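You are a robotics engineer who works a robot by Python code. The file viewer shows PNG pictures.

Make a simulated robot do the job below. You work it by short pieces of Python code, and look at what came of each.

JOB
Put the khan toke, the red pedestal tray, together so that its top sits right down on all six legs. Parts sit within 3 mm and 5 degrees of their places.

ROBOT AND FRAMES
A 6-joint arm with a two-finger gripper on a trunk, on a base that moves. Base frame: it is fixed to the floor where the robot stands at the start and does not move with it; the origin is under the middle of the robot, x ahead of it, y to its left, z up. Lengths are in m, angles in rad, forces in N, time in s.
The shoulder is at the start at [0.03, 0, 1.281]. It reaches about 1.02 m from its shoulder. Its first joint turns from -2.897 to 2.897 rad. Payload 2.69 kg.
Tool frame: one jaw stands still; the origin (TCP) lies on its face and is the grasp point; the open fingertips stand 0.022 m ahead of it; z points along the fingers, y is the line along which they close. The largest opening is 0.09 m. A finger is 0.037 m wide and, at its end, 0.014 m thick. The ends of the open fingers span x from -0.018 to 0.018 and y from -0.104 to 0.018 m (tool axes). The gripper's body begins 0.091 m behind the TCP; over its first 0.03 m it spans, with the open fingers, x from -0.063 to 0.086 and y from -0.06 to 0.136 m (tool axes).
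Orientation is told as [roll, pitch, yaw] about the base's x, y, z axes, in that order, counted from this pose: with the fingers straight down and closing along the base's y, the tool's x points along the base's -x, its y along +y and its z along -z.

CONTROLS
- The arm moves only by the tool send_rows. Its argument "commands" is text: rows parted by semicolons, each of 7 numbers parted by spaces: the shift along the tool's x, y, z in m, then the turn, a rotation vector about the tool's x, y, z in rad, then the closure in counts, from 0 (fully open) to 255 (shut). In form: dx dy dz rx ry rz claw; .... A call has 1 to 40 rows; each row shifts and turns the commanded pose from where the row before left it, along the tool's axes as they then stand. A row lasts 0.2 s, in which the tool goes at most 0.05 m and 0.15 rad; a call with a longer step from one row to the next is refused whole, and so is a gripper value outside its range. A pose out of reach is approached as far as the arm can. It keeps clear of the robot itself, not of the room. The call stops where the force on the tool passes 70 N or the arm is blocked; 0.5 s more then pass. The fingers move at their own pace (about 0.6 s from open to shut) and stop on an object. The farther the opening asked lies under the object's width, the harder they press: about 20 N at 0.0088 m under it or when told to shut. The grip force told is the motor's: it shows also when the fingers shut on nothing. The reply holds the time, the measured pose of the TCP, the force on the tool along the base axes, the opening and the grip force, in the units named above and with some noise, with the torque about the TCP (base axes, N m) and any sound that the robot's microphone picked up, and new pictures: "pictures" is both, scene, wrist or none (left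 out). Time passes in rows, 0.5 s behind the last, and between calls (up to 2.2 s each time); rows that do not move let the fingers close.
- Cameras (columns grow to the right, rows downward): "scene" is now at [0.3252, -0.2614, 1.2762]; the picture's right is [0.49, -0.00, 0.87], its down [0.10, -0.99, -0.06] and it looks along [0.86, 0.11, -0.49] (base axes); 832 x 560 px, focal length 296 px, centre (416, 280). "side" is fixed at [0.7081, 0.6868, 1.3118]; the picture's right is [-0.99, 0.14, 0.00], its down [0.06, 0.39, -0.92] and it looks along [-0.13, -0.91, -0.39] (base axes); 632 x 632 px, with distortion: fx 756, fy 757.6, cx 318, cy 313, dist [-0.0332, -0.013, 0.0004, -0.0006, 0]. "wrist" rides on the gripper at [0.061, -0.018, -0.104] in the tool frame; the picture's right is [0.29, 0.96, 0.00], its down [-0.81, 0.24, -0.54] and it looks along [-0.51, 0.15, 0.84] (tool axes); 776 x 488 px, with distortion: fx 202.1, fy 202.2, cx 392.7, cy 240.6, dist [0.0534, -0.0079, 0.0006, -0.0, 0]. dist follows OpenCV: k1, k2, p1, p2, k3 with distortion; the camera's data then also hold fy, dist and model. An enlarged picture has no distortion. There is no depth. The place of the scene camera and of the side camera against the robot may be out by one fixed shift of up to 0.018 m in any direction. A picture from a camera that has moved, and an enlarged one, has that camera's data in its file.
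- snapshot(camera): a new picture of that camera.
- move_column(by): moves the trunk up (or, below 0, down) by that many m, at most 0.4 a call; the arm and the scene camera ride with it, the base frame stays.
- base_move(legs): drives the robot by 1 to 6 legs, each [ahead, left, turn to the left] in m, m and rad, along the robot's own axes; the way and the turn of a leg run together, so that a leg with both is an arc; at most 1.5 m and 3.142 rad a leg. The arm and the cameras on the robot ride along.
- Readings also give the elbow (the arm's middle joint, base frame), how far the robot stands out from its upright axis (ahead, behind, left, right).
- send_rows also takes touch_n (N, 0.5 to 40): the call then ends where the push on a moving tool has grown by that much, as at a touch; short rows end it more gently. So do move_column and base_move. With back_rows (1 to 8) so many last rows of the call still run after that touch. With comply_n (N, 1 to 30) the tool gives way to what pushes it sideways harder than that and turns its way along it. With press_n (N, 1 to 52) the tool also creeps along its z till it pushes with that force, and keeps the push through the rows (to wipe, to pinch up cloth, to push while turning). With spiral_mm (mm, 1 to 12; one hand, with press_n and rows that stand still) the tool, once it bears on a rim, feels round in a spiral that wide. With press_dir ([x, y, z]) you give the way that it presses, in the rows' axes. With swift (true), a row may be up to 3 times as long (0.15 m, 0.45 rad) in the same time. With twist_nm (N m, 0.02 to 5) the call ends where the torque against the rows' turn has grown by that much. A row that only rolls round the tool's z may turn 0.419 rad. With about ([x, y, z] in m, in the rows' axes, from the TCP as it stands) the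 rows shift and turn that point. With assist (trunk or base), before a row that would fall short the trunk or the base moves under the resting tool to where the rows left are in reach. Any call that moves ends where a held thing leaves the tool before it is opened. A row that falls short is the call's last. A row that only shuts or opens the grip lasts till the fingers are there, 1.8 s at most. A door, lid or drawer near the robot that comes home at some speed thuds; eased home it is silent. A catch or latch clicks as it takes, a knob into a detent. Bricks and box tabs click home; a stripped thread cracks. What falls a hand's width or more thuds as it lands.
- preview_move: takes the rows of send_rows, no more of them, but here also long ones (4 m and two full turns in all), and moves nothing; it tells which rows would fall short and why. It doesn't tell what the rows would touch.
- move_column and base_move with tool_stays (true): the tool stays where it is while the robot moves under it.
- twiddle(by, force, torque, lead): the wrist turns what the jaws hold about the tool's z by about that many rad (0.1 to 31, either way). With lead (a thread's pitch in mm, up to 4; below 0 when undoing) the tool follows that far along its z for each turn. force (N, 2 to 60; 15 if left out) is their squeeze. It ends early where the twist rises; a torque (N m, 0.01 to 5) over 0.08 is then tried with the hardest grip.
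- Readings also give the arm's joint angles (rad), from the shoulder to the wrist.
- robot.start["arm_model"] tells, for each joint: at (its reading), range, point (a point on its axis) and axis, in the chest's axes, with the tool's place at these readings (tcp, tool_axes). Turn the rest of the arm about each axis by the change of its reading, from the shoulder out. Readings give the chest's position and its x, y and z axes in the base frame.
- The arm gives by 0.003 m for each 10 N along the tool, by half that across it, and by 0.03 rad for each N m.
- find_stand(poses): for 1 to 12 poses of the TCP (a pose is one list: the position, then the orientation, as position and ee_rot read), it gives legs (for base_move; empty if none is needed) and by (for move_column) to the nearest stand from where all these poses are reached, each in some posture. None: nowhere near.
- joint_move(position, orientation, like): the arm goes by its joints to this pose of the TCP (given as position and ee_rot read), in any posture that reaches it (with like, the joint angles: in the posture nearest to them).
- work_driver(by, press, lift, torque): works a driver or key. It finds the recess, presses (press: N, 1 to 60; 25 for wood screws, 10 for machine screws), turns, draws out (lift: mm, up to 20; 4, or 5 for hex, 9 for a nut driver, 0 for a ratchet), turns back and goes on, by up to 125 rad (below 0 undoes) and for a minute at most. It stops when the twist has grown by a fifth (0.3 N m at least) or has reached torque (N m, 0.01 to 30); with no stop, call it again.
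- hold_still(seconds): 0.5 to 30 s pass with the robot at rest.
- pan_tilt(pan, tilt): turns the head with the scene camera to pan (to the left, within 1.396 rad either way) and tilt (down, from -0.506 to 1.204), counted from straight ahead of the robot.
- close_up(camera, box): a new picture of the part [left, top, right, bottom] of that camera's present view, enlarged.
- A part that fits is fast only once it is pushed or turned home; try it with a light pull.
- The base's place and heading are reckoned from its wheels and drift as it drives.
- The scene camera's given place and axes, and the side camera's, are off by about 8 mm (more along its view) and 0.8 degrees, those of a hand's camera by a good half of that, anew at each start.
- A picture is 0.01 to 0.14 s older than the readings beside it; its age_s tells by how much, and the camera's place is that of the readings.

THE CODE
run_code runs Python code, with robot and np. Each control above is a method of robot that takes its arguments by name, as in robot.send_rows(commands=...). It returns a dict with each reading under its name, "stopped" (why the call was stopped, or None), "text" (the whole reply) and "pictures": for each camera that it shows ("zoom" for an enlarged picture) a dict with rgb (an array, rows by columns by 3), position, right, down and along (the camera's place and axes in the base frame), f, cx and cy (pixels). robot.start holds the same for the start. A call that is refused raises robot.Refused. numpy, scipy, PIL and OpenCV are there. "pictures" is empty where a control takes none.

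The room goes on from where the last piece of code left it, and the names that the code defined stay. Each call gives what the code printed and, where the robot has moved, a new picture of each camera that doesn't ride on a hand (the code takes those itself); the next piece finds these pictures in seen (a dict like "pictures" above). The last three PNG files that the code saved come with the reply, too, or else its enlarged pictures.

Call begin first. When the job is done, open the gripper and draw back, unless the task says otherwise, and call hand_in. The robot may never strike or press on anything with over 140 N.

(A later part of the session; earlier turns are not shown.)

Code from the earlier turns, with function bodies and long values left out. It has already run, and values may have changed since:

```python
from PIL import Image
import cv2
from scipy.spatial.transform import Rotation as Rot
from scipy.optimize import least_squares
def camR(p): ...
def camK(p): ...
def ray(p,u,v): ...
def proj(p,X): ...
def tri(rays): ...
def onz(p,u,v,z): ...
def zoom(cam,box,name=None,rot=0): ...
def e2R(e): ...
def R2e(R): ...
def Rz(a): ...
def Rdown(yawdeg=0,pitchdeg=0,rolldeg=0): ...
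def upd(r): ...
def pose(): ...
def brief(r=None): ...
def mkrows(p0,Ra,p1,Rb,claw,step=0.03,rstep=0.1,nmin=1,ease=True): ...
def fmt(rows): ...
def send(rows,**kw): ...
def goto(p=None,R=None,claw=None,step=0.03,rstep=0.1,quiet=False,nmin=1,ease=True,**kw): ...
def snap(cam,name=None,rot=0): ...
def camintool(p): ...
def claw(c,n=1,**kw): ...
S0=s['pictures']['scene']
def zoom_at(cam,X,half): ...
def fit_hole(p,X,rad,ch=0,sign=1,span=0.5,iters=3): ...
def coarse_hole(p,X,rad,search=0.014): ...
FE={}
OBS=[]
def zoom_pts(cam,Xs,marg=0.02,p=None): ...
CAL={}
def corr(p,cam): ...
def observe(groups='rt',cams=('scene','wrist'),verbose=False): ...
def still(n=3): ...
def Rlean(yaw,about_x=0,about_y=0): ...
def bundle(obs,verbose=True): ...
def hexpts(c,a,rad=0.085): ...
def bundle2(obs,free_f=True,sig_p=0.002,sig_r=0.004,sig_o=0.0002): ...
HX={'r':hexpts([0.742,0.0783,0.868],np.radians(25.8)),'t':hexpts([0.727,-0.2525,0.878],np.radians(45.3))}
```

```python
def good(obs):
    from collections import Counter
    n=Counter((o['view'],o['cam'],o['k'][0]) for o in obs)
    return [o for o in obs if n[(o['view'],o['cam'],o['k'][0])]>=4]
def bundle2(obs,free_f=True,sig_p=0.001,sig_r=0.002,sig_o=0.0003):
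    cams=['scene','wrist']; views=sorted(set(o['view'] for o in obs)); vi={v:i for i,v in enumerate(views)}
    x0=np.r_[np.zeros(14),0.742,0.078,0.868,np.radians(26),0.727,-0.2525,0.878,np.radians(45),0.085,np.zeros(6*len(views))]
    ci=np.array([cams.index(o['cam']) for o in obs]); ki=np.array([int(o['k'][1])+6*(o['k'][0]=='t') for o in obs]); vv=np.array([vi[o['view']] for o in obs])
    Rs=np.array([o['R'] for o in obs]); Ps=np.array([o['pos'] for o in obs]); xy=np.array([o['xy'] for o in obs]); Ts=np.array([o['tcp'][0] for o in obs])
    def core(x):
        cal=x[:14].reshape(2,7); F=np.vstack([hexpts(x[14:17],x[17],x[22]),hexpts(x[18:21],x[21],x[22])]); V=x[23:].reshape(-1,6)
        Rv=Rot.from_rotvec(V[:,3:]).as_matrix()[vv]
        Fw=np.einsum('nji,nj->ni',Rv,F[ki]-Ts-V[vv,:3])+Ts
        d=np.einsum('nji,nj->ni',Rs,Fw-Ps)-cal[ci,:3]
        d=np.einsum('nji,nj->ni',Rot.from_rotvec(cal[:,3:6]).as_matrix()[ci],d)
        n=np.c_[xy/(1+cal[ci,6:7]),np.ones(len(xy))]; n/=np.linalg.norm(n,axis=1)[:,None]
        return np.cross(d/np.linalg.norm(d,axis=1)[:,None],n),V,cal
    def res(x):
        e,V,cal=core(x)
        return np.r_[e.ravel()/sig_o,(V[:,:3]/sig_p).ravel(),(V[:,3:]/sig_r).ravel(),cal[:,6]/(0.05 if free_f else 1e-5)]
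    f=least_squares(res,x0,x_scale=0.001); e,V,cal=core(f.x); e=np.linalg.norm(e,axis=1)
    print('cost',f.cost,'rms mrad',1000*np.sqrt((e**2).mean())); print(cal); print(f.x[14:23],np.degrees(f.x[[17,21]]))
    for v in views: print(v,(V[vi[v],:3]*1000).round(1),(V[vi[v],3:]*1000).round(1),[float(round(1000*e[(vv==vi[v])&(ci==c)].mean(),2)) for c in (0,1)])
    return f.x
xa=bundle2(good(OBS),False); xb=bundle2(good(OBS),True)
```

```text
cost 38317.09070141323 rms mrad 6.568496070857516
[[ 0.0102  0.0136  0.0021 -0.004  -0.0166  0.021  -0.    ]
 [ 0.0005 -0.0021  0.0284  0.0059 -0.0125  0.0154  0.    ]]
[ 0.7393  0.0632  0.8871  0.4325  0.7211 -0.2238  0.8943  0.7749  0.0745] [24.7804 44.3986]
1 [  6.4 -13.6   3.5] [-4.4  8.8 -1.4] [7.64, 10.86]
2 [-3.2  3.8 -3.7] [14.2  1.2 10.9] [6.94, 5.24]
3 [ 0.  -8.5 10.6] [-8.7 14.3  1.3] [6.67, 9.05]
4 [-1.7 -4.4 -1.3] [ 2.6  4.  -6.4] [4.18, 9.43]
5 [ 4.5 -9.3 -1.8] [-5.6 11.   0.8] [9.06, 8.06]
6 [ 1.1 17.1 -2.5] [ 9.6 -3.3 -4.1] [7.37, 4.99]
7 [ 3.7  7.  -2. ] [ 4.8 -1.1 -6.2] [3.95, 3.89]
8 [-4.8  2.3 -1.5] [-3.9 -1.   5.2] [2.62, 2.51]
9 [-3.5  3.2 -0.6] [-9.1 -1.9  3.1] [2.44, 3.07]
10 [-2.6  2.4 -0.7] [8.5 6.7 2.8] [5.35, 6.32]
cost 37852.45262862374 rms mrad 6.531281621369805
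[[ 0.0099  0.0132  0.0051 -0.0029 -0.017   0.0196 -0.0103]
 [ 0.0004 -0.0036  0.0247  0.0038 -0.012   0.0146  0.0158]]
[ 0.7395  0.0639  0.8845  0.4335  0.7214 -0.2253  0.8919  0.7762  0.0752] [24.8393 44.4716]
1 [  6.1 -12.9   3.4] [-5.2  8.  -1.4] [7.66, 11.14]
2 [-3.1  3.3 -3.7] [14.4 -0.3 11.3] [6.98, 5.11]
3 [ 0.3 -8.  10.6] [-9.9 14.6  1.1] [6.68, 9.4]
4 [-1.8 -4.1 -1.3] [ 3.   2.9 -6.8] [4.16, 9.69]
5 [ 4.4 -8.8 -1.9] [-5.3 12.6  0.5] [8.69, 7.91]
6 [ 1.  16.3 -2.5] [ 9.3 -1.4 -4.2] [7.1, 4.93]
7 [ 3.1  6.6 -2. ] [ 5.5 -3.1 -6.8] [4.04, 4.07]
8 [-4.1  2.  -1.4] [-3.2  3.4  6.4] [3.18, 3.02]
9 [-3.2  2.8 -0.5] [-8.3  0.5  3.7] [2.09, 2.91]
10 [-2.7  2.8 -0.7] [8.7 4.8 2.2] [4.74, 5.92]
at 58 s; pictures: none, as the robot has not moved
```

```python
import warnings; warnings.simplefilter('ignore')
G=good(OBS)
xa=bundle2([o for o in G if o['cam']=='scene' and o['k'][0]=='r'],False)
xa=bundle2([o for o in G if o['cam']=='scene'],False)
xa=bundle2([o for o in G if o['cam']=='wrist'],False)
for o in G:
    if o['view']==2 and o['k'][1] in '01': 
        t,R=o['tcp']; print(o['cam'],o['k'],R.T@(o['pos']-t),(R.T@o['R']).ravel(),o['c'])
```

```text
cost 2.130168316876375 rms mrad 0.07665341286106098
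[[ 0.0039  0.0034 -0.0104  0.0044 -0.0032 -0.0016  0.    ]
 [-4.979  -3.9153 -5.7709 -3.9535  9.2918 -4.968  -0.    ]]
[ 0.7446  0.0788  0.8655  0.4526  7.6541 -0.182   1.5348 -3.0433  0.086 ] [  25.9298 -174.3681]
1 [-0.2 -0.  -0.2] [ 0.  -0.3  0. ] [0.04, nan]
2 [ 0.1 -0.   0.1] [-0.6  0.   0.1] [0.06, nan]
3 [-0.1 -0.2 -0.1] [0.9 0.4 0. ] [0.11, nan]
4 [ 0.  -0.  -0.1] [-0.1  0.1 -0.1] [0.06, nan]
5 [-0.   0.  -0.2] [-0.4  0.5 -0.1] [0.07, nan]
7 [ 0.1 -0.3 -0. ] [ 0.2 -0.1 -0.1] [0.03, nan]
8 [-0.   0.1  0.2] [-0.2 -0.  -0.3] [0.1, nan]
9 [-0.   0.2  0.1] [-0.4  0.2 -0.3] [0.08, nan]
10 [0.2 0.1 0.1] [-0.4 -0.1  0.4] [0.06, nan]
cost 3.1049102529385446 rms mrad 0.07882802446926308
[[ 0.0039  0.0034 -0.0104  0.0045 -0.003  -0.0009  0.    ]
 [ 8.1604 -2.189  -6.2427 -0.7194 15.2021 -2.0241 -0.    ]]
[ 0.7447  0.0788  0.8655  0.4519  0.7307 -0.2519  0.8736  0.7994  0.086 ] [25.8896 45.8027]
1 [-0.1 -0.  -0.1] [ 0.1 -0.3  0. ] [0.03, nan]
2 [ 0.1 -0.   0.1] [-0.6  0.1  0. ] [0.06, nan]
3 [-0.1 -0.1 -0. ] [0.9 0.5 0. ] [0.11, nan]
4 [ 0.   0.  -0.1] [-0.1  0.1  0. ] [0.05, nan]
5 [-0.1  0.  -0.1] [-0.3  0.4  0. ] [0.06, nan]
6 [ 0.1 -0.1 -0. ] [0.  0.3 0.1] [0.05, nan]
7 [ 0.1 -0.1 -0. ] [0.  0.1 0.1] [0.03, nan]
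8 [-0.1  0.1  0.3] [-0.4  0.1 -0.4] [0.1, nan]
9 [-0.   0.2  0.1] [-0.6  0.3 -0.3] [0.08, nan]
10 [-0.   0.1 -0. ] [-0.  -0.5  0.2] [0.09, nan]
cost 13.656161435985611 rms mrad 0.14279548691184205
[[ 0.8172 -9.9553  1.3808 -1.141  -5.8155 -8.234   0.    ]
 [-0.0028 -0.0012  0.0041  0.0015  0.0003 -0.0034  0.    ]]
[ 0.7393  0.0773  0.8718  0.4513  0.7252 -0.2533  0.8797  0.7988  0.086 ] [25.858  45.7673]
1 [ 0.3 -0.1 -0.2] [ 0.2  0.3 -0.5] [nan, 0.04]
2 [0.6 0.9 0.1] [1.3 0.1 1.5] [nan, 0.16]
3 [-0.3  0.1  0.5] [-1.   0.5 -0.3] [nan, 0.1]
4 [ 0.9 -0.1 -0.7] [-1.1 -0.1 -1. ] [nan, 0.09]
5 [-0.2  0.2  0.4] [ 0.8  0.1 -0.1] [nan, 0.13]
6 [-0.5  0.   0.2] [1.4 0.  0.5] [nan, 0.2]
7 [-0.1 -0.4 -0.1] [-0.1  1.2  0.4] [nan, 0.07]
8 [-0.2 -0.7  0.2] [ 0.7 -0.8 -0.1] [nan, 0.15]
9 [ 0.1  0.2 -0.2] [ 0.2 -1.   0.7] [nan, 0.06]
10 [-0.5 -0.2 -0.3] [-0.2  0.2 -1. ] [nan, 0.13]
scene r0 [-0.0011  0.115  -0.0449] [-1.     -0.0008 -0.0009  0.0008 -1.      0.0004 -0.0009  0.0004  1.    ] [0.8134 0.1129 0.87  ]
scene r1 [-0.0011  0.115  -0.0449] [-1.     -0.0008 -0.0009  0.0008 -1.      0.0004 -0.0009  0.0004  1.    ] [0.7462 0.1583 0.87  ]
wrist r0 [ 0.0601 -0.0191 -0.1037] [ 0.2874 -0.8087 -0.5132  0.9577  0.243   0.1534  0.0007 -0.5356  0.8445] [0.8185 0.1207 0.87  ]
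wrist r1 [ 0.0601 -0.0191 -0.1037] [ 0.2874 -0.8087 -0.5132  0.9577  0.243   0.1534  0.0007 -0.5356  0.8445] [0.7462 0.1702 0.87  ]
wrist t0 [ 0.0601 -0.0191 -0.1037] [ 0.2874 -0.8087 -0.5132  0.9577  0.243   0.1534  0.0007 -0.5356  0.8445] [ 0.7866 -0.1928  0.874 ]
wrist t1 [ 0.0601 -0.0191 -0.1037] [ 0.2874 -0.8087 -0.5132  0.9577  0.243   0.1534  0.0007 -0.5356  0.8445] [ 0.7007 -0.1705  0.874 ]
at 58 s; pictures: none, as the robot has not moved
```

```python
CAL={'scene':np.array([0.0039,0.0034,-0.0104,0.0045,-0.003,-0.0009]),'wrist':np.array([-0.0028,-0.0012,0.0041,0.0015,0.0003,-0.0034])}
WSH={'scene':-np.array([0.00545,0.00145,-0.0062])}
def corr(p,cam):
    if cam not in CAL: return p
    q=dict(p); R=camR(p); v=CAL[cam]
    q['position']=np.array(p['position'])+R@v[:3]+WSH.get(cam,0); R2=R@Rot.from_rotvec(v[3:6]).as_matrix()
    q['right'],q['down'],q['along']=R2.T
    return q
RING=np.array([0.7393,0.0773,0.8718]); RA=np.radians(25.87); TRAY=np.array([0.7252,-0.2533,0.8797]); TA=np.radians(45.78); HR=0.086
for i in range(6): FE['r%d'%i]=hexpts(RING,RA,HR)[i]; FE['t%d'%i]=hexpts(TRAY,TA,HR)[i]
goto([0.66,-0.33,1.13],Rdown(90),rstep=0.14)
XS=[];XY=[]
for g in 'rt':
    p=zoom_pts('side',[FE[g+str(i)] for i in range(6)],0.025)
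    for i in range(6):
        rad=0.0074 if g=='r' else 0.0052
        X,sc=coarse_hole(p,FE[g+str(i)],rad,0.035); c,rr,res=fit_hole(p,X,rad); print(g,i,c-FE[g+str(i)],rr,res,sc)
        if sc>0.75 and res<0.0003:
            d=(c-p['position'])@camR(p); XS.append(FE[g+str(i)]); XY.append(d[:2]/d[2])
XS=np.array(XS);XY=np.array(XY)
def res(x):
    d=((XS-p['position'])@camR(p)-x[:3])@Rot.from_rotvec(x[3:]).as_matrix(); return (d[:,:2]/d[:,2:]-XY).ravel()
f=least_squares(res,np.zeros(6),x_scale=0.001); print(f.x,f.fun*1000); CAL['side']=f.x
def Z(cam,box,name=None,rot=0): return corr(zoom(cam,box,name,rot),cam)
def ZP(cam,Xs,marg=0.02,name=None,rot=0):
    p=zoom_pts(cam,Xs,marg,corr(snap(cam),cam))
    if name: Image.fromarray(p['rgb']).rotate(rot,expand=True).save(name)
    return corr(p,cam)
LEG={'A':(0.585,-0.426),'B':(0.638,-0.485),'D':(0.693,-0.423),'C':(0.744,-0.488),'E':(0.799,-0.43),'F':(0.854,-0.494)}
zl=ZP('scene',[[*v,z] for v in LEG.values() for z in (0.86,0.98)],0.02,'a.png')
print([ (o['k'],round(o['rad'],5)) for o in OBS if o['view']==4])
```

```text
t 61.7 pos [0.6586, -0.3326, 1.1299] rot [-0.2 -0.1 89.9] F [0.5, 0.4, -0.1] M [-0.01, 0.01, 0.02] op 0.0901 gf 0.0 q [0.253, 0.382, 0.0, 2.105, 0.003, 0.648, -1.829]  
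    ["joints allow a turn about the tool's z of: [4.712, -1.047]"]
r 0 [0.0002 0.0123 0.    ] 0.007293624916643789 7.533430068418024e-05 0.9826468
r 1 [0.0011 0.0111 0.    ] 0.007301316368242014 7.420174235818846e-05 0.98084205
r 2 [0.0025 0.0109 0.    ] 0.007312655773773135 8.53012370598981e-05 0.9720166
r 3 [0.0031 0.0119 0.    ] 0.007291419866346213 7.801412314337327e-05 0.9770188
r 4 [0.0024 0.013  0.    ] 0.00733334206656072 0.00010271539791237549 0.9774404
r 5 [0.0009 0.0133 0.    ] 0.00727356029417582 8.905021929849544e-05 0.9740612
t 0 [-0.0187  0.0266  0.    ] 0.006213403602287578 0.0011430956704914941 0.5114464
t 1 [0.026  0.0098 0.    ] 0.006612619514488433 0.001509265348602072 0.5293453
t 2 [0.0049 0.0144 0.    ] 0.005122952019408308 0.00010801541738333577 0.95823246
t 3 [0.0052 0.0153 0.    ] 0.005130072410239476 0.00016106137167092483 0.9604907
t 4 [0.0042 0.0163 0.    ] 0.005179436524708102 0.00017655170322007925 0.96185607
t 5 [0.003  0.0164 0.    ] 0.005137763887305036 0.0001437675076808919 0.9591416
[-0.0012 -0.0092  0.0001 -0.003   0.0051  0.0038] [-0.0018 -0.01   -0.01    0.0228 -0.0074  0.0048  0.0046 -0.011   0.0294 -0.0184  0.0041 -0.0045 -0.019   0.0093  0.005  -0.0064 -0.0037  0.0023 -0.0018
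  0.0107]
[('r0', np.float64(0.00696)), ('r1', np.float64(0.00695)), ('r2', np.float64(0.00693)), ('r3', np.float64(0.00695)), ('r4', np.float64(0.007)), ('r5', np.float64(0.00697)), ('t0', np.float64(0.00496)), ('t1', np.float64(0.00493)), ('t2', np.float64(0.00493)), ('t3', np.float64(0.00491)), ('t4', np.float64(0.00498)), ('t5', np.float64(0.00494)), ('r0', np.float64(0.00749)), ('r1', np.float64(0.00747)), ('r4', np.float64(0.00761)), ('r5', np.float64(0.00756)), ('t1', np.float64(0.00553))]
at 62 s; pictures: scene, side, a.png
```

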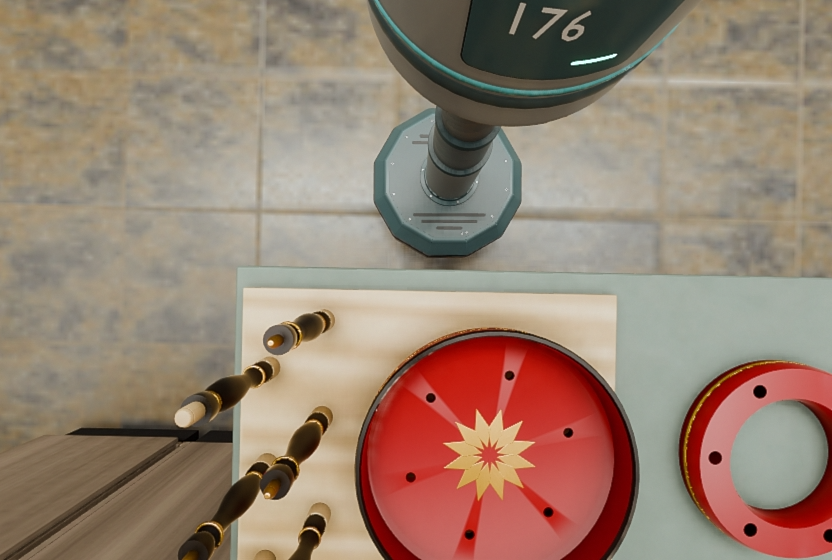

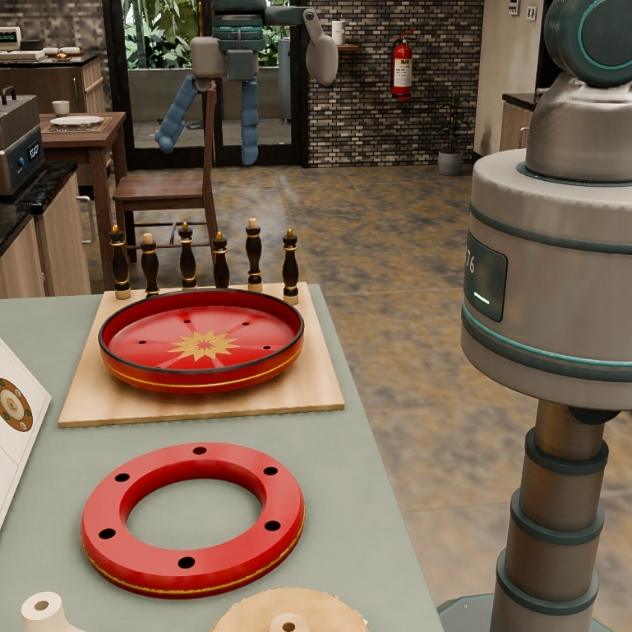

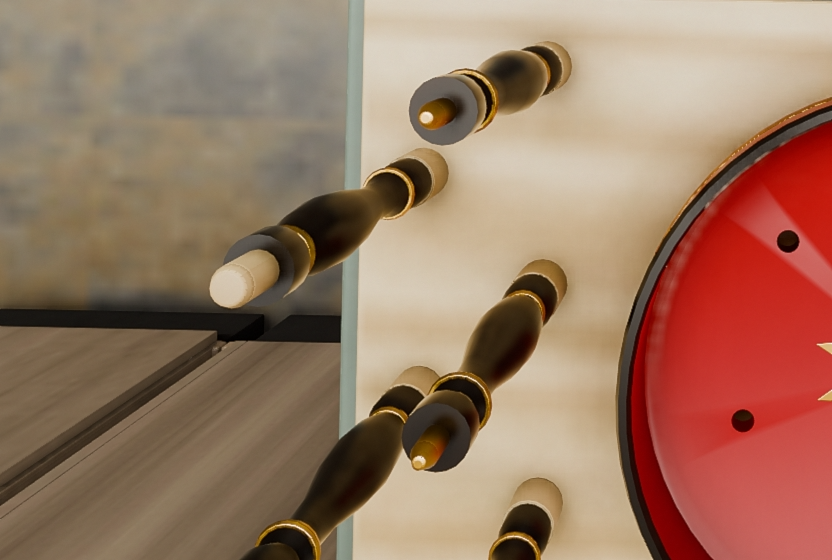

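```python
goto([0.72,-0.575,1.12],Rdown(0),rstep=0.14); still()
zl=ZP('scene',[[*v,z] for v in LEG.values() for z in (0.86,0.98)],0.02,'a.png')
zs=Z('side',[215,210,320,315],'b.png')
zs2=Z('side',[102,210,207,315],'c.png')
```

```text
t 65.8 pos [0.7218, -0.5731, 1.1206] rot [-0.2  0.3  0.3] F [-1.0, 0.3, 0.5] M [0.02, -0.03, 0.02] op 0.0901 gf 0.0 q [0.611, 0.705, 0.0, 1.543, -0.007, 0.894, -0.618]  
    ["joints allow a turn about the tool's z of: [3.491, -2.269]"]
at 67 s; pictures: scene, side, a.png, b.png, c.png
```

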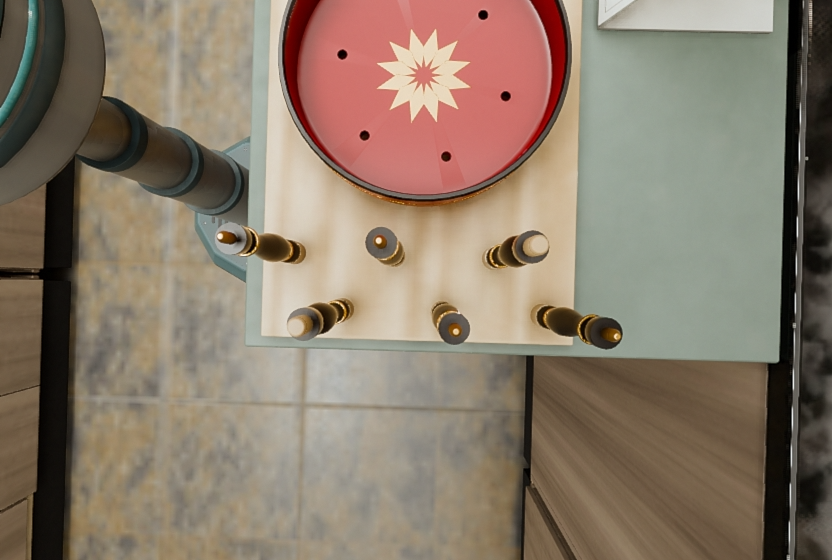

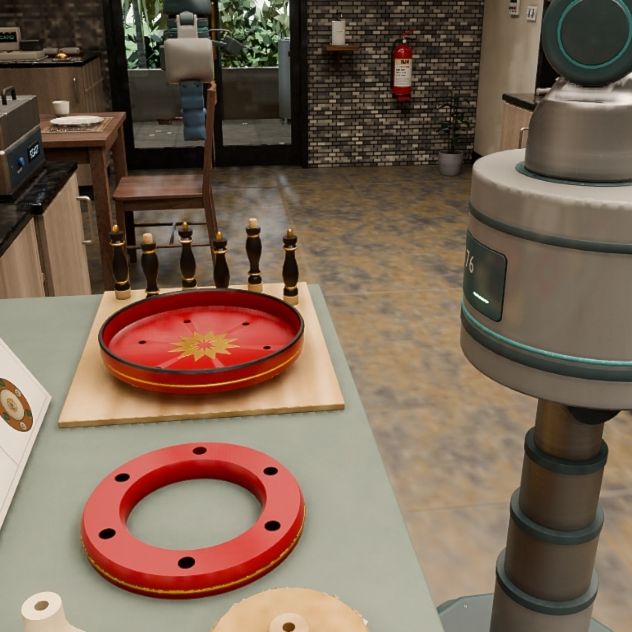

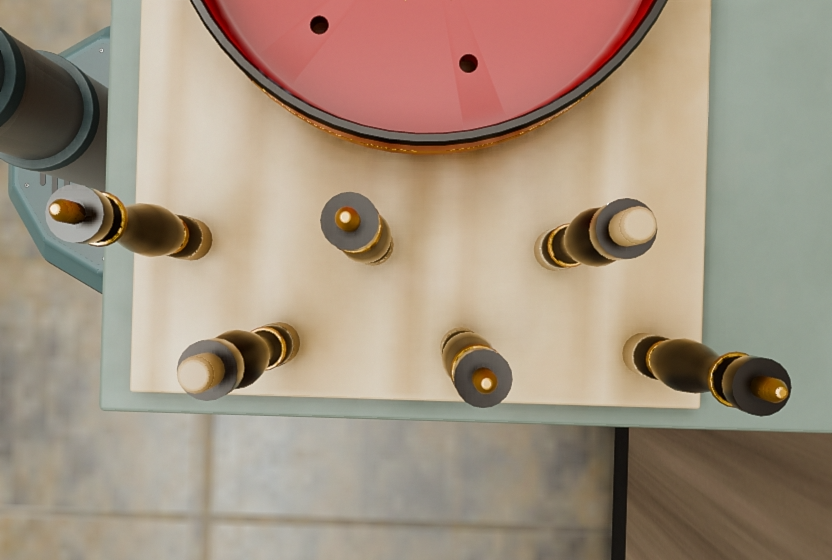

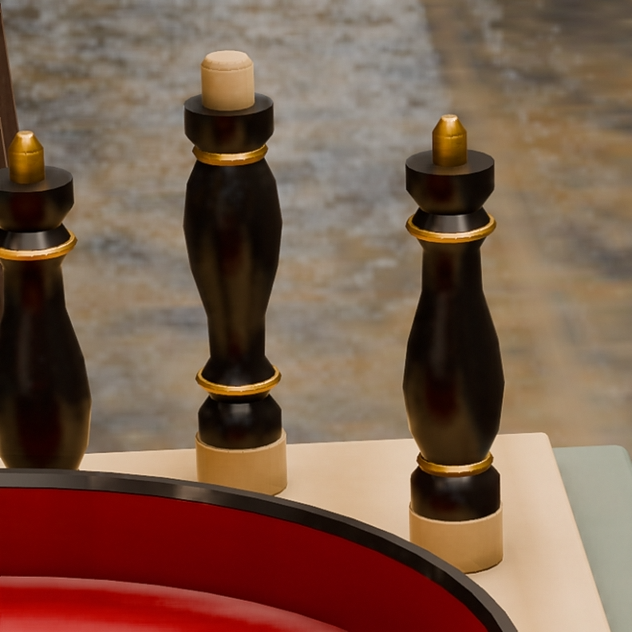

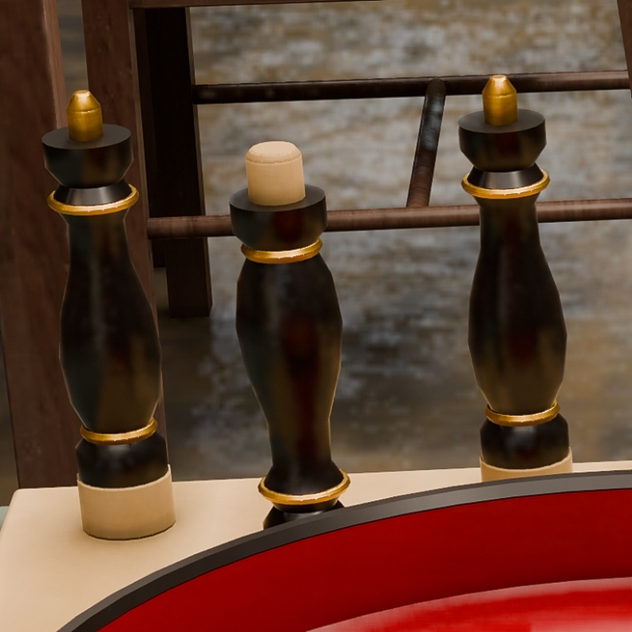

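```python
tips={'A':((54,209),zs,(449,116)),'B':((194,375),zs,(227,55)),'D':((345,216),zs,(25,133)),'C':((486,383),zs2,(498,76)),'E':((640,224),zs2,(272,147)),'F':((781,393),zs2,(82,92))}
TIP={}
for k,(a,pp,b) in tips.items():
    X,e=tri([ray(zl,*a),ray(pp,*b)]); TIP[k]=X; print(k,X,np.round(e,4))
def axis_hr(p,xy,uL,uR,v):
    # silhouette points left/right at row v -> height, radius
    out=[]
    for u in (uL,uR):
        o,d=ray(p,u,v); t=np.dot(np.array(xy)-o[:2],d[:2])/np.dot(d[:2],d[:2]); q=o+t*d; out.append(q)
    return (out[0][2]+out[1][2])/2, np.linalg.norm(out[0][:2]-out[1][:2])/2, (out[0][:2]+out[1][:2])/2
for nm,(a,b,v) in {'pin':(433,467,135),'collar top':(406,494,163),'collar bot':(406,494,190),'gold':(405,496,226),'neck':(422,481,270),'belly':(403,505,385),'gold2':(416,493,461),'collar2 top':(411,500,484),'holder top':(409,503,507),'holder bot':(410,503,556)}.items():
    print(nm,*[np.round(x,4) for x in axis_hr(zs,TIP['A'][:2],a,b,v)])
for nm,(a,b,v) in {'tenon':(201,254,68),'collar top':(184,273,105),'collar bot':(185,273,132),'belly':(183,282,225),'neck':(208,265,340),'gold':(196,281,378),'holder top':(195,286,436),'holder bot':(197,287,484)}.items():
    print(nm,*[np.round(x,4) for x in axis_hr(zs,TIP['B'][:2],a,b,v)])
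ims=[];ZL={}
for k in 'ADEBCF':
    ZL[k]=ZP('scene',[TIP[k]-[0,0,0.013]],0.025); ims.append(cv2.resize(ZL[k]['rgb'],(416,280),interpolation=cv2.INTER_AREA))
Image.fromarray(np.vstack([np.hstack(ims[:3]),np.hstack(ims[3:])])).save('a.png')
```

```text
A [ 0.586  -0.4336  0.9817] [0.0002 0.0002]
B [ 0.6388 -0.4945  0.9827] [0. 0.]
D [ 0.6939 -0.4355  0.9815] [0.0002 0.0002]
C [ 0.7464 -0.4966  0.9816] [0.0003 0.0003]
E [ 0.802  -0.4379  0.9825] [0.0002 0.0002]
F [ 0.8545 -0.4994  0.9812] [0.0002 0.0002]
pin 0.9765 0.0044 [ 0.586  -0.4336]
collar top 0.969 0.0113 [ 0.5862 -0.4335]
collar bot 0.9618 0.0113 [ 0.5863 -0.4336]
gold 0.952 0.0118 [ 0.5863 -0.4336]
neck 0.94 0.0077 [ 0.5862 -0.4336]
belly 0.9083 0.0134 [ 0.5861 -0.4335]
gold2 0.8869 0.0102 [ 0.5863 -0.4336]
collar2 top 0.8804 0.0118 [ 0.5861 -0.4335]
holder top 0.8738 0.0125 [ 0.5861 -0.4335]
holder bot 0.8597 0.0124 [ 0.5862 -0.4335]
tenon 0.9792 0.007 [ 0.6388 -0.4944]
collar top 0.9689 0.0119 [ 0.6389 -0.4943]
collar bot 0.9614 0.0118 [ 0.639  -0.4944]
belly 0.9353 0.0134 [ 0.639  -0.4943]
neck 0.9022 0.0078 [ 0.639  -0.4944]
gold 0.8912 0.0116 [ 0.6389 -0.4943]
holder top 0.8742 0.0125 [ 0.6389 -0.4943]
holder bot 0.8599 0.0124 [ 0.639  -0.4943]
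at 67 s; pictures: a.png
```

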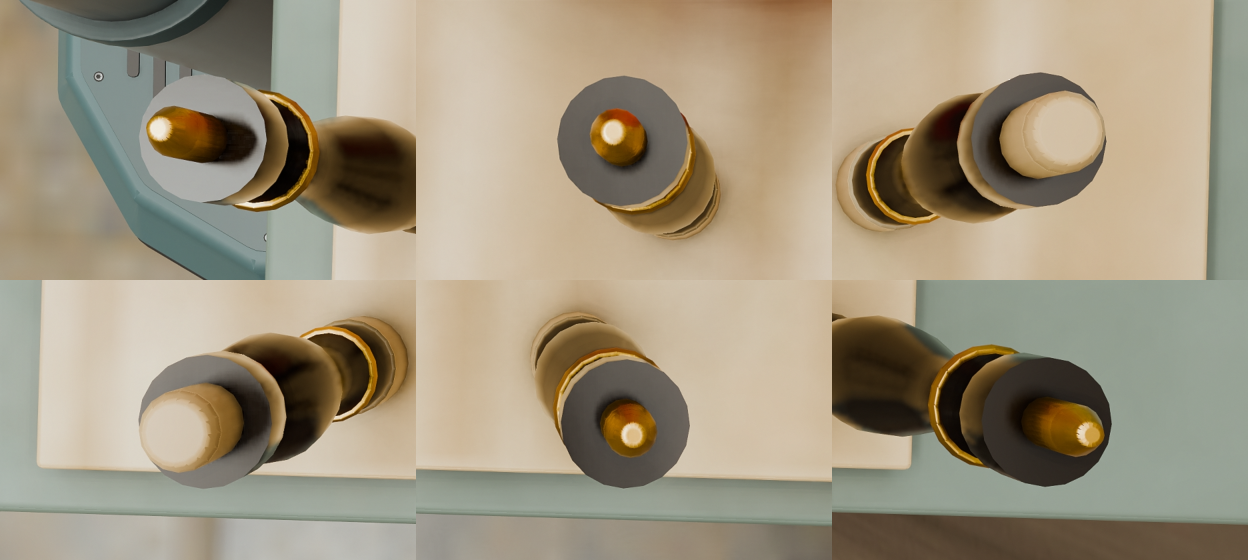

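```python
goto([0.68,-0.2,1.12],Rdown(0),quiet=True,step=0.04)
Pp=np.array([0.68,0.08,1.04]); sd=corr(snap('side'),'side')
xt=sd['position']-Pp; xt/=np.linalg.norm(xt); zt_=np.array([0,0,-1.]); zt_-=xt*(xt@zt_); zt_/=np.linalg.norm(zt_)
Rp=np.array([xt,np.cross(zt_,xt),zt_]).T
goto([0.68,0.0,1.08],Rdown(-90),rstep=0.14,quiet=True); goto(Pp,Rp)
def rectify(p,O,ex,ey,xr,yr,res=0.0002,grid=0.01):
    gx,gy=np.meshgrid(np.arange(xr[0],xr[1],res),np.arange(yr[0],yr[1],res))
    pts=O+gx[...,None]*ex+gy[...,None]*ey
    c=(pts-p['position'])@camR(p); u=p['f']*c[...,0]/c[...,2]+p['cx']; v=p.get('fy',p['f'])*c[...,1]/c[...,2]+p['cy']
    im=cv2.remap(p['rgb'],u.astype(np.float32),v.astype(np.float32),cv2.INTER_CUBIC)
    im=(255*(im/255.)**0.7).astype(np.uint8)
    if grid:
        ov=im.copy()
        for g in np.arange(np.ceil(xr[0]/grid)*grid,xr[1],grid):
            k=int(round((g-xr[0])/res)); cv2.line(ov,(k,0),(k,im.shape[0]),(255,255,0) if abs(g)<1e-6 else (0,255,0),1); cv2.putText(im,'%d'%round(g*1000),(k+2,12),0,0.4,(255,255,255),1)
        for g in np.arange(np.ceil(yr[0]/grid)*grid,yr[1],grid):
            k=int(round((g-yr[0])/res)); cv2.line(ov,(0,k),(im.shape[1],k),(255,255,0) if abs(g)<1e-6 else (0,255,0),1); cv2.putText(im,'%d'%round(g*1000),(2,k-2),0,0.4,(255,255,255),1)
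        im=cv2.addWeighted(im,0.65,ov,0.35,0)
    return im
ims=[]
for c in (140,187,238,255):
    claw(c); r=still(); t,R=pose(); print(c,r['opening'])
    p=ZP('side',[t+R@[0,0.03,0.03],t+R@[0,-0.07,-0.09],t+R@[0,-0.07,0.03]],0.005)
    ims.append(rectify(p,t,-R[:,1],R[:,2],(-0.03,0.07),(-0.09,0.03)))
Image.fromarray(np.vstack([np.hstack(ims[:2]),np.hstack(ims[2:])])).save('a.png')
claw(150)
zt2=Z('side',[90,280,315,405],'b.png')
```

```text
t 76.1 pos [0.6812, 0.078, 1.0398] rot [  0.3  24.9 -92.9] F [-0.1, -0.3, -0.3] M [-0.01, -0.01, 0.02] op 0.0901 gf 0.1 q [-0.414, 0.674, 0.0, 1.998, 1.009, 0.461, 1.112]  
    ["joints allow a turn about the tool's z of: [1.92, -4.014]"]
140 0.0409
187 0.024
238 0.0062
255 0.0
at 83 s; pictures: scene, side, a.png, b.png
```

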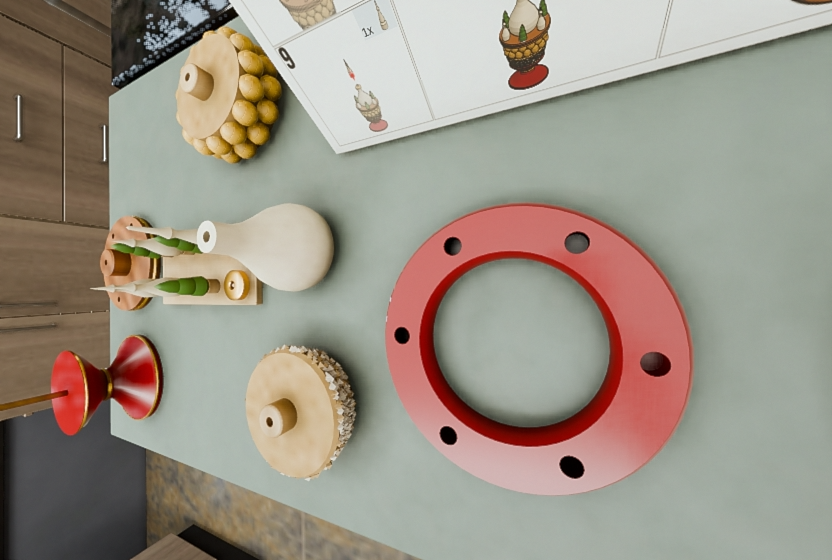

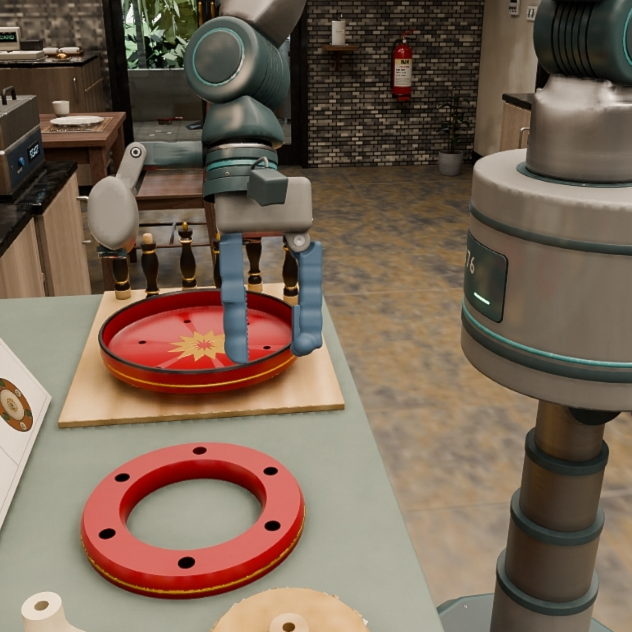

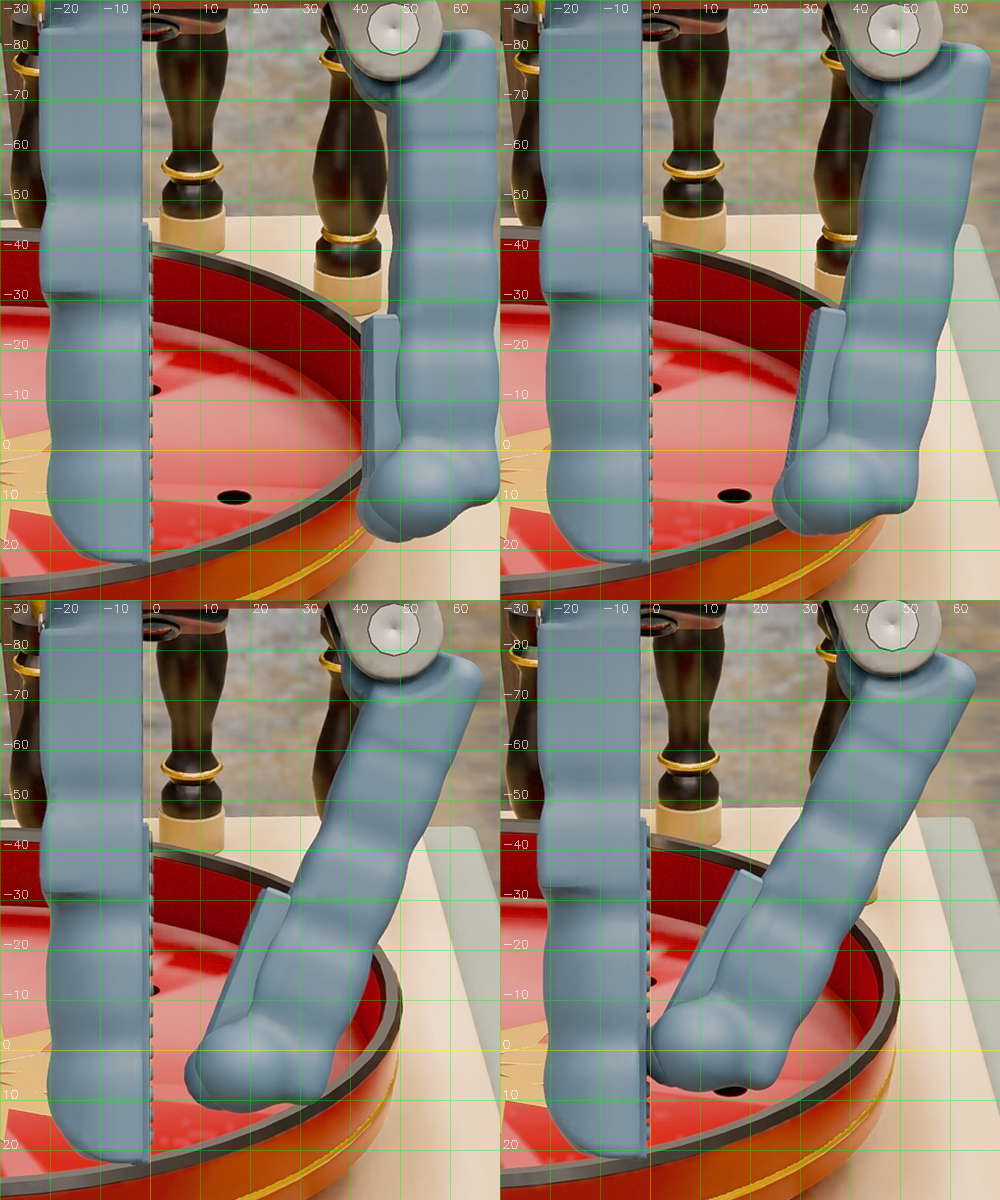

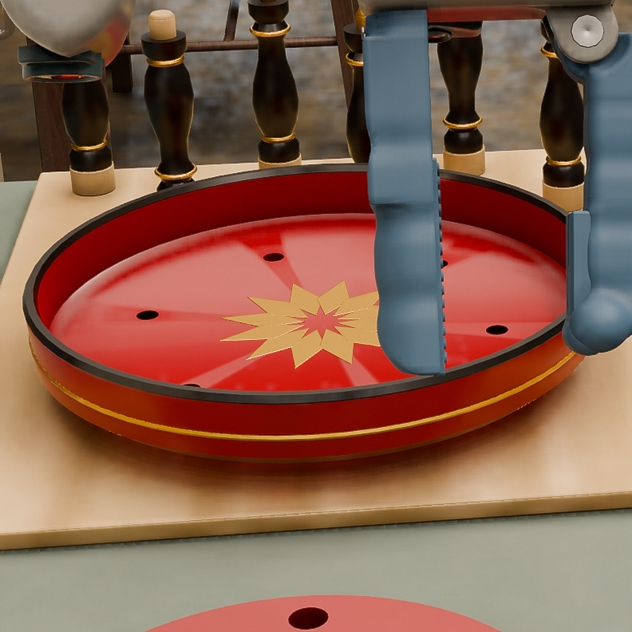

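```python
PROF=np.array([(-0.0135,0.0055),(-0.012,0.007),(0,0.007),(0,0.0118),(0.0075,0.0118),(0.0115,0.0088),(0.015,0.0093),(0.0235,0.0122),(0.034,0.0134),(0.045,0.0122),(0.057,0.0092),(0.066,0.0077),(0.073,0.008),(0.078,0.0105),(0.0825,0.0075),(0.088,0.0113),(0.095,0.0113),(0.095,0.0044),(0.1035,0.0044),(0.108,0.002)])
def leg_rect(p,O,ax,res=0.00015,hr=(-0.022,0.115),w=0.025,draw=True,grid=0):
    ax=np.array(ax,float)/np.linalg.norm(ax); v=O+0.04*ax-p['position']; ex=np.cross(v,ax); ex/=np.linalg.norm(ex)
    im=rectify(p,O,ex,-ax,(-w,w),(-hr[1],-hr[0]),res,grid)
    if draw:
        for sg in (1,-1):
            for h,r_ in PROF: cv2.circle(im,(int(round((sg*r_+w)/res)),int(round((hr[1]-h)/res))),2,(0,255,255),-1)
    return im
goto([0.68,0.0,1.10],Rdown(-90),quiet=True); goto([0.66,-0.2,1.12],Rdown(0),quiet=True,rstep=0.14)
OA=np.r_[TIP['A'][:2],0.874]; OB=np.r_[TIP['B'][:2],0.969]
Image.fromarray(np.hstack([leg_rect(zs,OA,[0,0,1],grid=0.01),leg_rect(zs,OB,[0,0,-1],grid=0.01),leg_rect(zs2,np.r_[TIP['F'][:2],0.874],[0,0,1])])).save('a.png')
zt3=Z('side',[90,280,315,405],'b.png')
def circ(c,r_,z,n=90):
    a=np.linspace(0,2*np.pi,n); return np.c_[c[0]+r_*np.cos(a),c[1]+r_*np.sin(a),np.full(n,z)]
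goto([0.725,-0.368,1.12],Rdown(0)); still()
zt4=ZP('scene',circ(TRAY,0.14,0.905),0.005,'c.png')
```

```text
t 91.8 pos [0.7247, -0.3679, 1.1198] rot [-0.1  0.1  0.1] F [-0.5, 0.0, -0.4] M [-0.04, -0.04, -0.01] op 0.0366 gf 0.0 q [0.283, 0.532, 0.0, 1.874, -0.005, 0.731, -0.284]  
    ["joints allow a turn about the tool's z of: [3.316, -2.618]"]
at 93 s; pictures: scene, side, a.png, b.png, c.png
```

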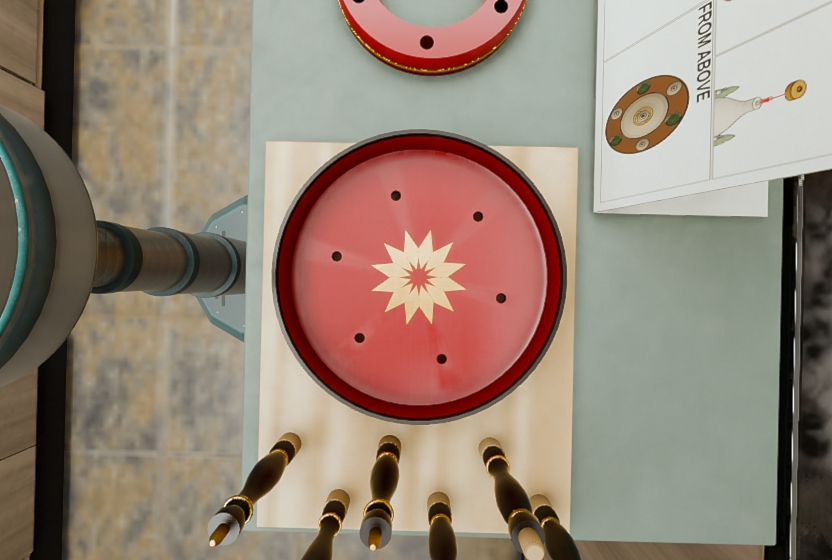

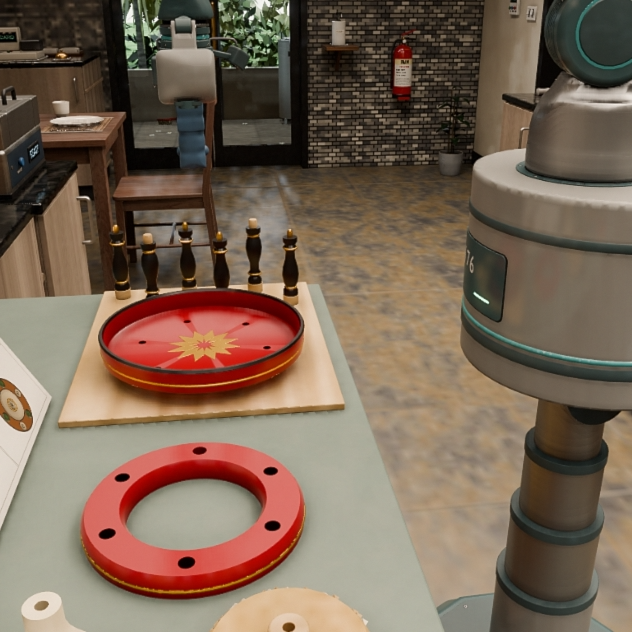

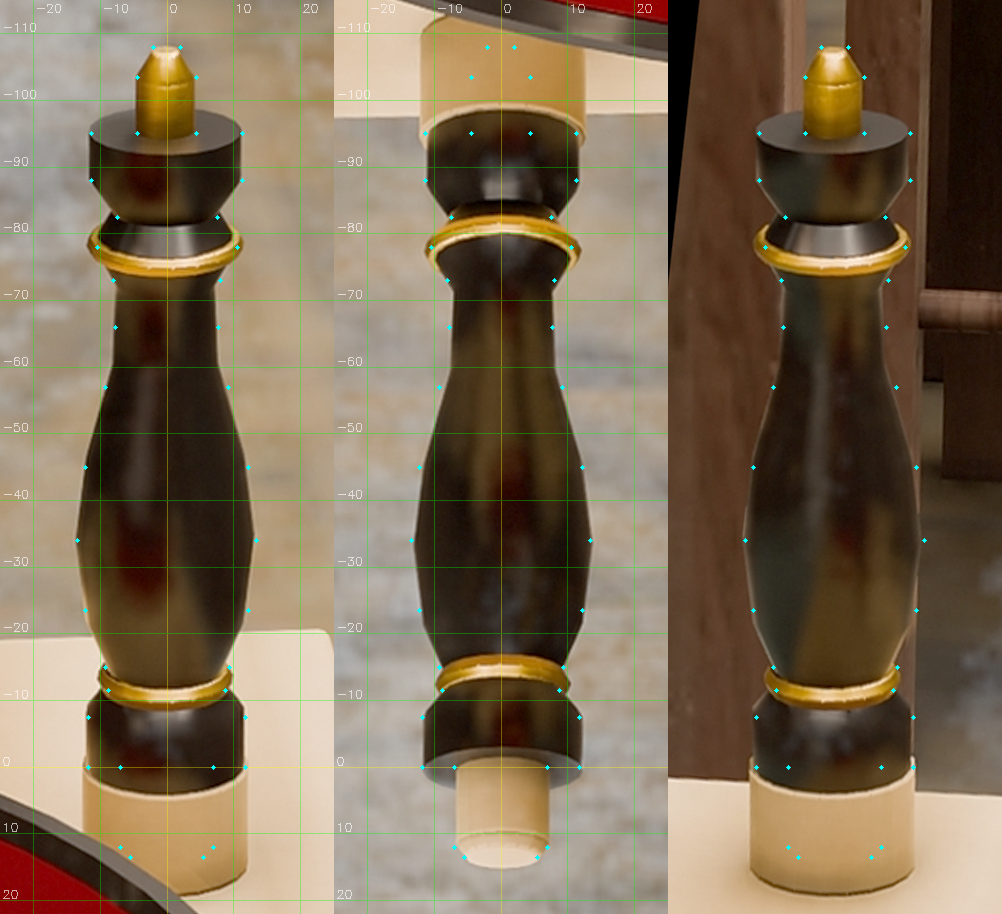

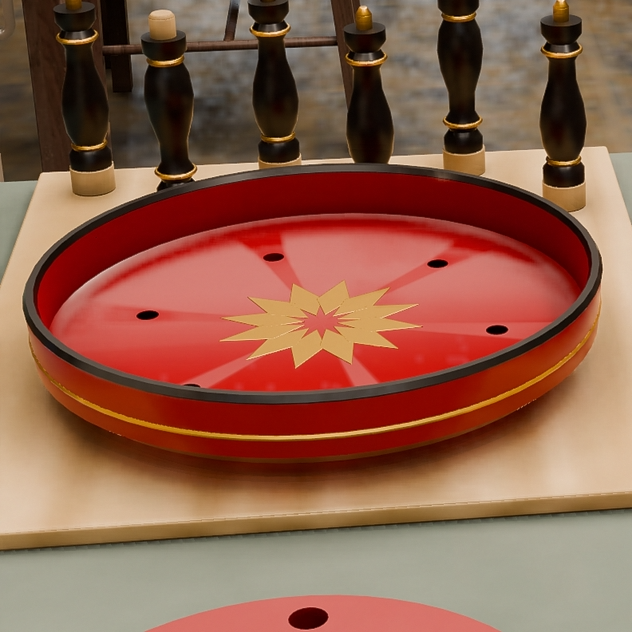

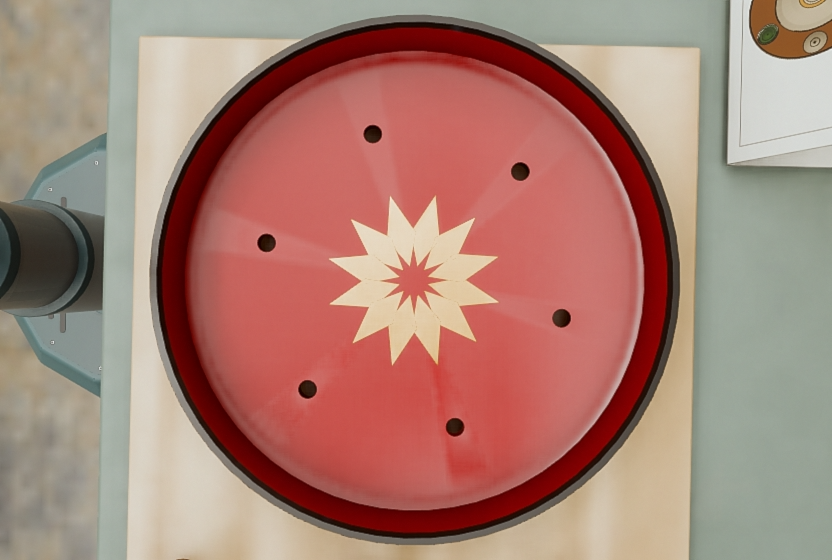

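```python
S1=dict(position=np.array([0.5172,-0.4821,1.2757]),right=[0.4959,-0.0047,0.8684],down=[0.0935,-0.9939,-0.0588],along=[0.8633,0.1103,-0.4925],f=295.5,cx=416,cy=280)
print('sign top right',tri([ray(S1,477,165),ray(S0,503,282)]))
def fine(p,R,tol=0.0003,rtol=0.003,n=5,quiet=False,**kw):
    p=np.array(p,float)
    for i in range(n):
        t,Rc=pose(); e=np.linalg.norm(t-p); er=np.linalg.norm(Rot.from_matrix(Rc.T@R).as_rotvec())
        if e<tol and er<rtol: break
        r=goto(p,R,quiet=True,**kw)
        if r['stopped']: break
    t,Rc=pose()
    if not quiet: print('fine',i,((t-p)*1000).round(1),np.degrees(Rot.from_matrix(Rc@R.T).as_rotvec()).round(2)); brief()
r=upd(robot.pan_tilt(pan=-1.39,tilt=0)); print(camintool(r['pictures']['scene']))
RG=Rdown(90); RB=0.0134; ZG=0.874+0.044
def tcp_for(xy,z,R,gap=0.0): 
    q=np.r_[xy[:2],z]+R[:,1]*(RB+gap); return q
k='A'
goto(tcp_for(TIP[k],1.06,RG,0.005),RG,claw=130,rstep=0.14)
fine(tcp_for(TIP[k],1.015,RG,0.005),RG,tol=0.0007)
r=goto(tcp_for(TIP[k],ZG,RG,0.005),RG,step=0.01,touch_n=5)
fine(tcp_for(TIP[k],ZG,RG,0.002),RG)
t,R=pose()
p=ZP('side',[t+[0.06,0,0.1],t+[-0.03,0,-0.06]],0.005,'a.png')
p=ZP('wrist',[t+R@[0,-0.05,-0.05],t+R@[0,0.01,0.06]],0.005,'b.png')
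```

```text
sign top right (array([ 1.0803, -0.1815,  1.0998]), [np.float64(5.2542905109972796e-05), np.float64(5.2542905109799405e-05)])
(array([-0.1165,  0.116 , -0.1403]), array([[-0.1813, -0.0003, -0.9834],
       [ 0.0006, -1.    ,  0.0002],
       [-0.9834, -0.0006,  0.1813]]))
t 98.1 pos [0.5669, -0.4324, 1.0579] rot [-0.1 -0.1 90. ] F [0.5, 0.9, 0.8] M [-0.03, 0.02, -0.01] op 0.044 gf 0.0 q [0.552, 0.468, 0.0, 2.267, 0.0, 0.405, -2.129]  
    ["joints allow a turn about the tool's z of: [5.061, -0.873]"]
fine 3 [0.3 0.1 0.2] [ 0.11 -0.11  0.01]
t 100.0 pos [0.5679, -0.4335, 1.0152] rot [-0.1 -0.1 90. ] F [0.5, 0.3, 0.5] M [0.02, 0.0, 0.0] op 0.044 gf 0.0 q [0.555, 0.578, 0.0, 2.262, 0.005, 0.298, -2.136]  
    ["joints allow a turn about the tool's z of: [5.061, -0.873]"]
t 104.5 pos [0.5681, -0.4337, 0.917] rot [ 0.   0.3 90. ] F [0.7, 0.7, 0.6] M [0.01, 0.02, 0.04] op 0.044 gf 0.0 q [0.552, 0.833, 0.0, 2.208, -0.058, 0.096, -2.07]  
    ["joints allow a turn about the tool's z of: [5.061, -1.047]"]
fine 4 [ 0.2 -0.5  3.1] [-0.29 -0.23  0.41]
t 107.5 pos [0.5708, -0.4341, 0.9211] rot [-0.2  0.3 90.4] F [0.7, -0.5, 0.5] M [0.03, 0.01, -0.02] op 0.044 gf 0.0 q [0.55, 0.824, 0.0, 2.206, -0.01, 0.103, -2.122]  
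    ["joints allow a turn about the tool's z of: [5.236, -0.873]"]
at 107 s; pictures: scene, side, a.png, b.png
```

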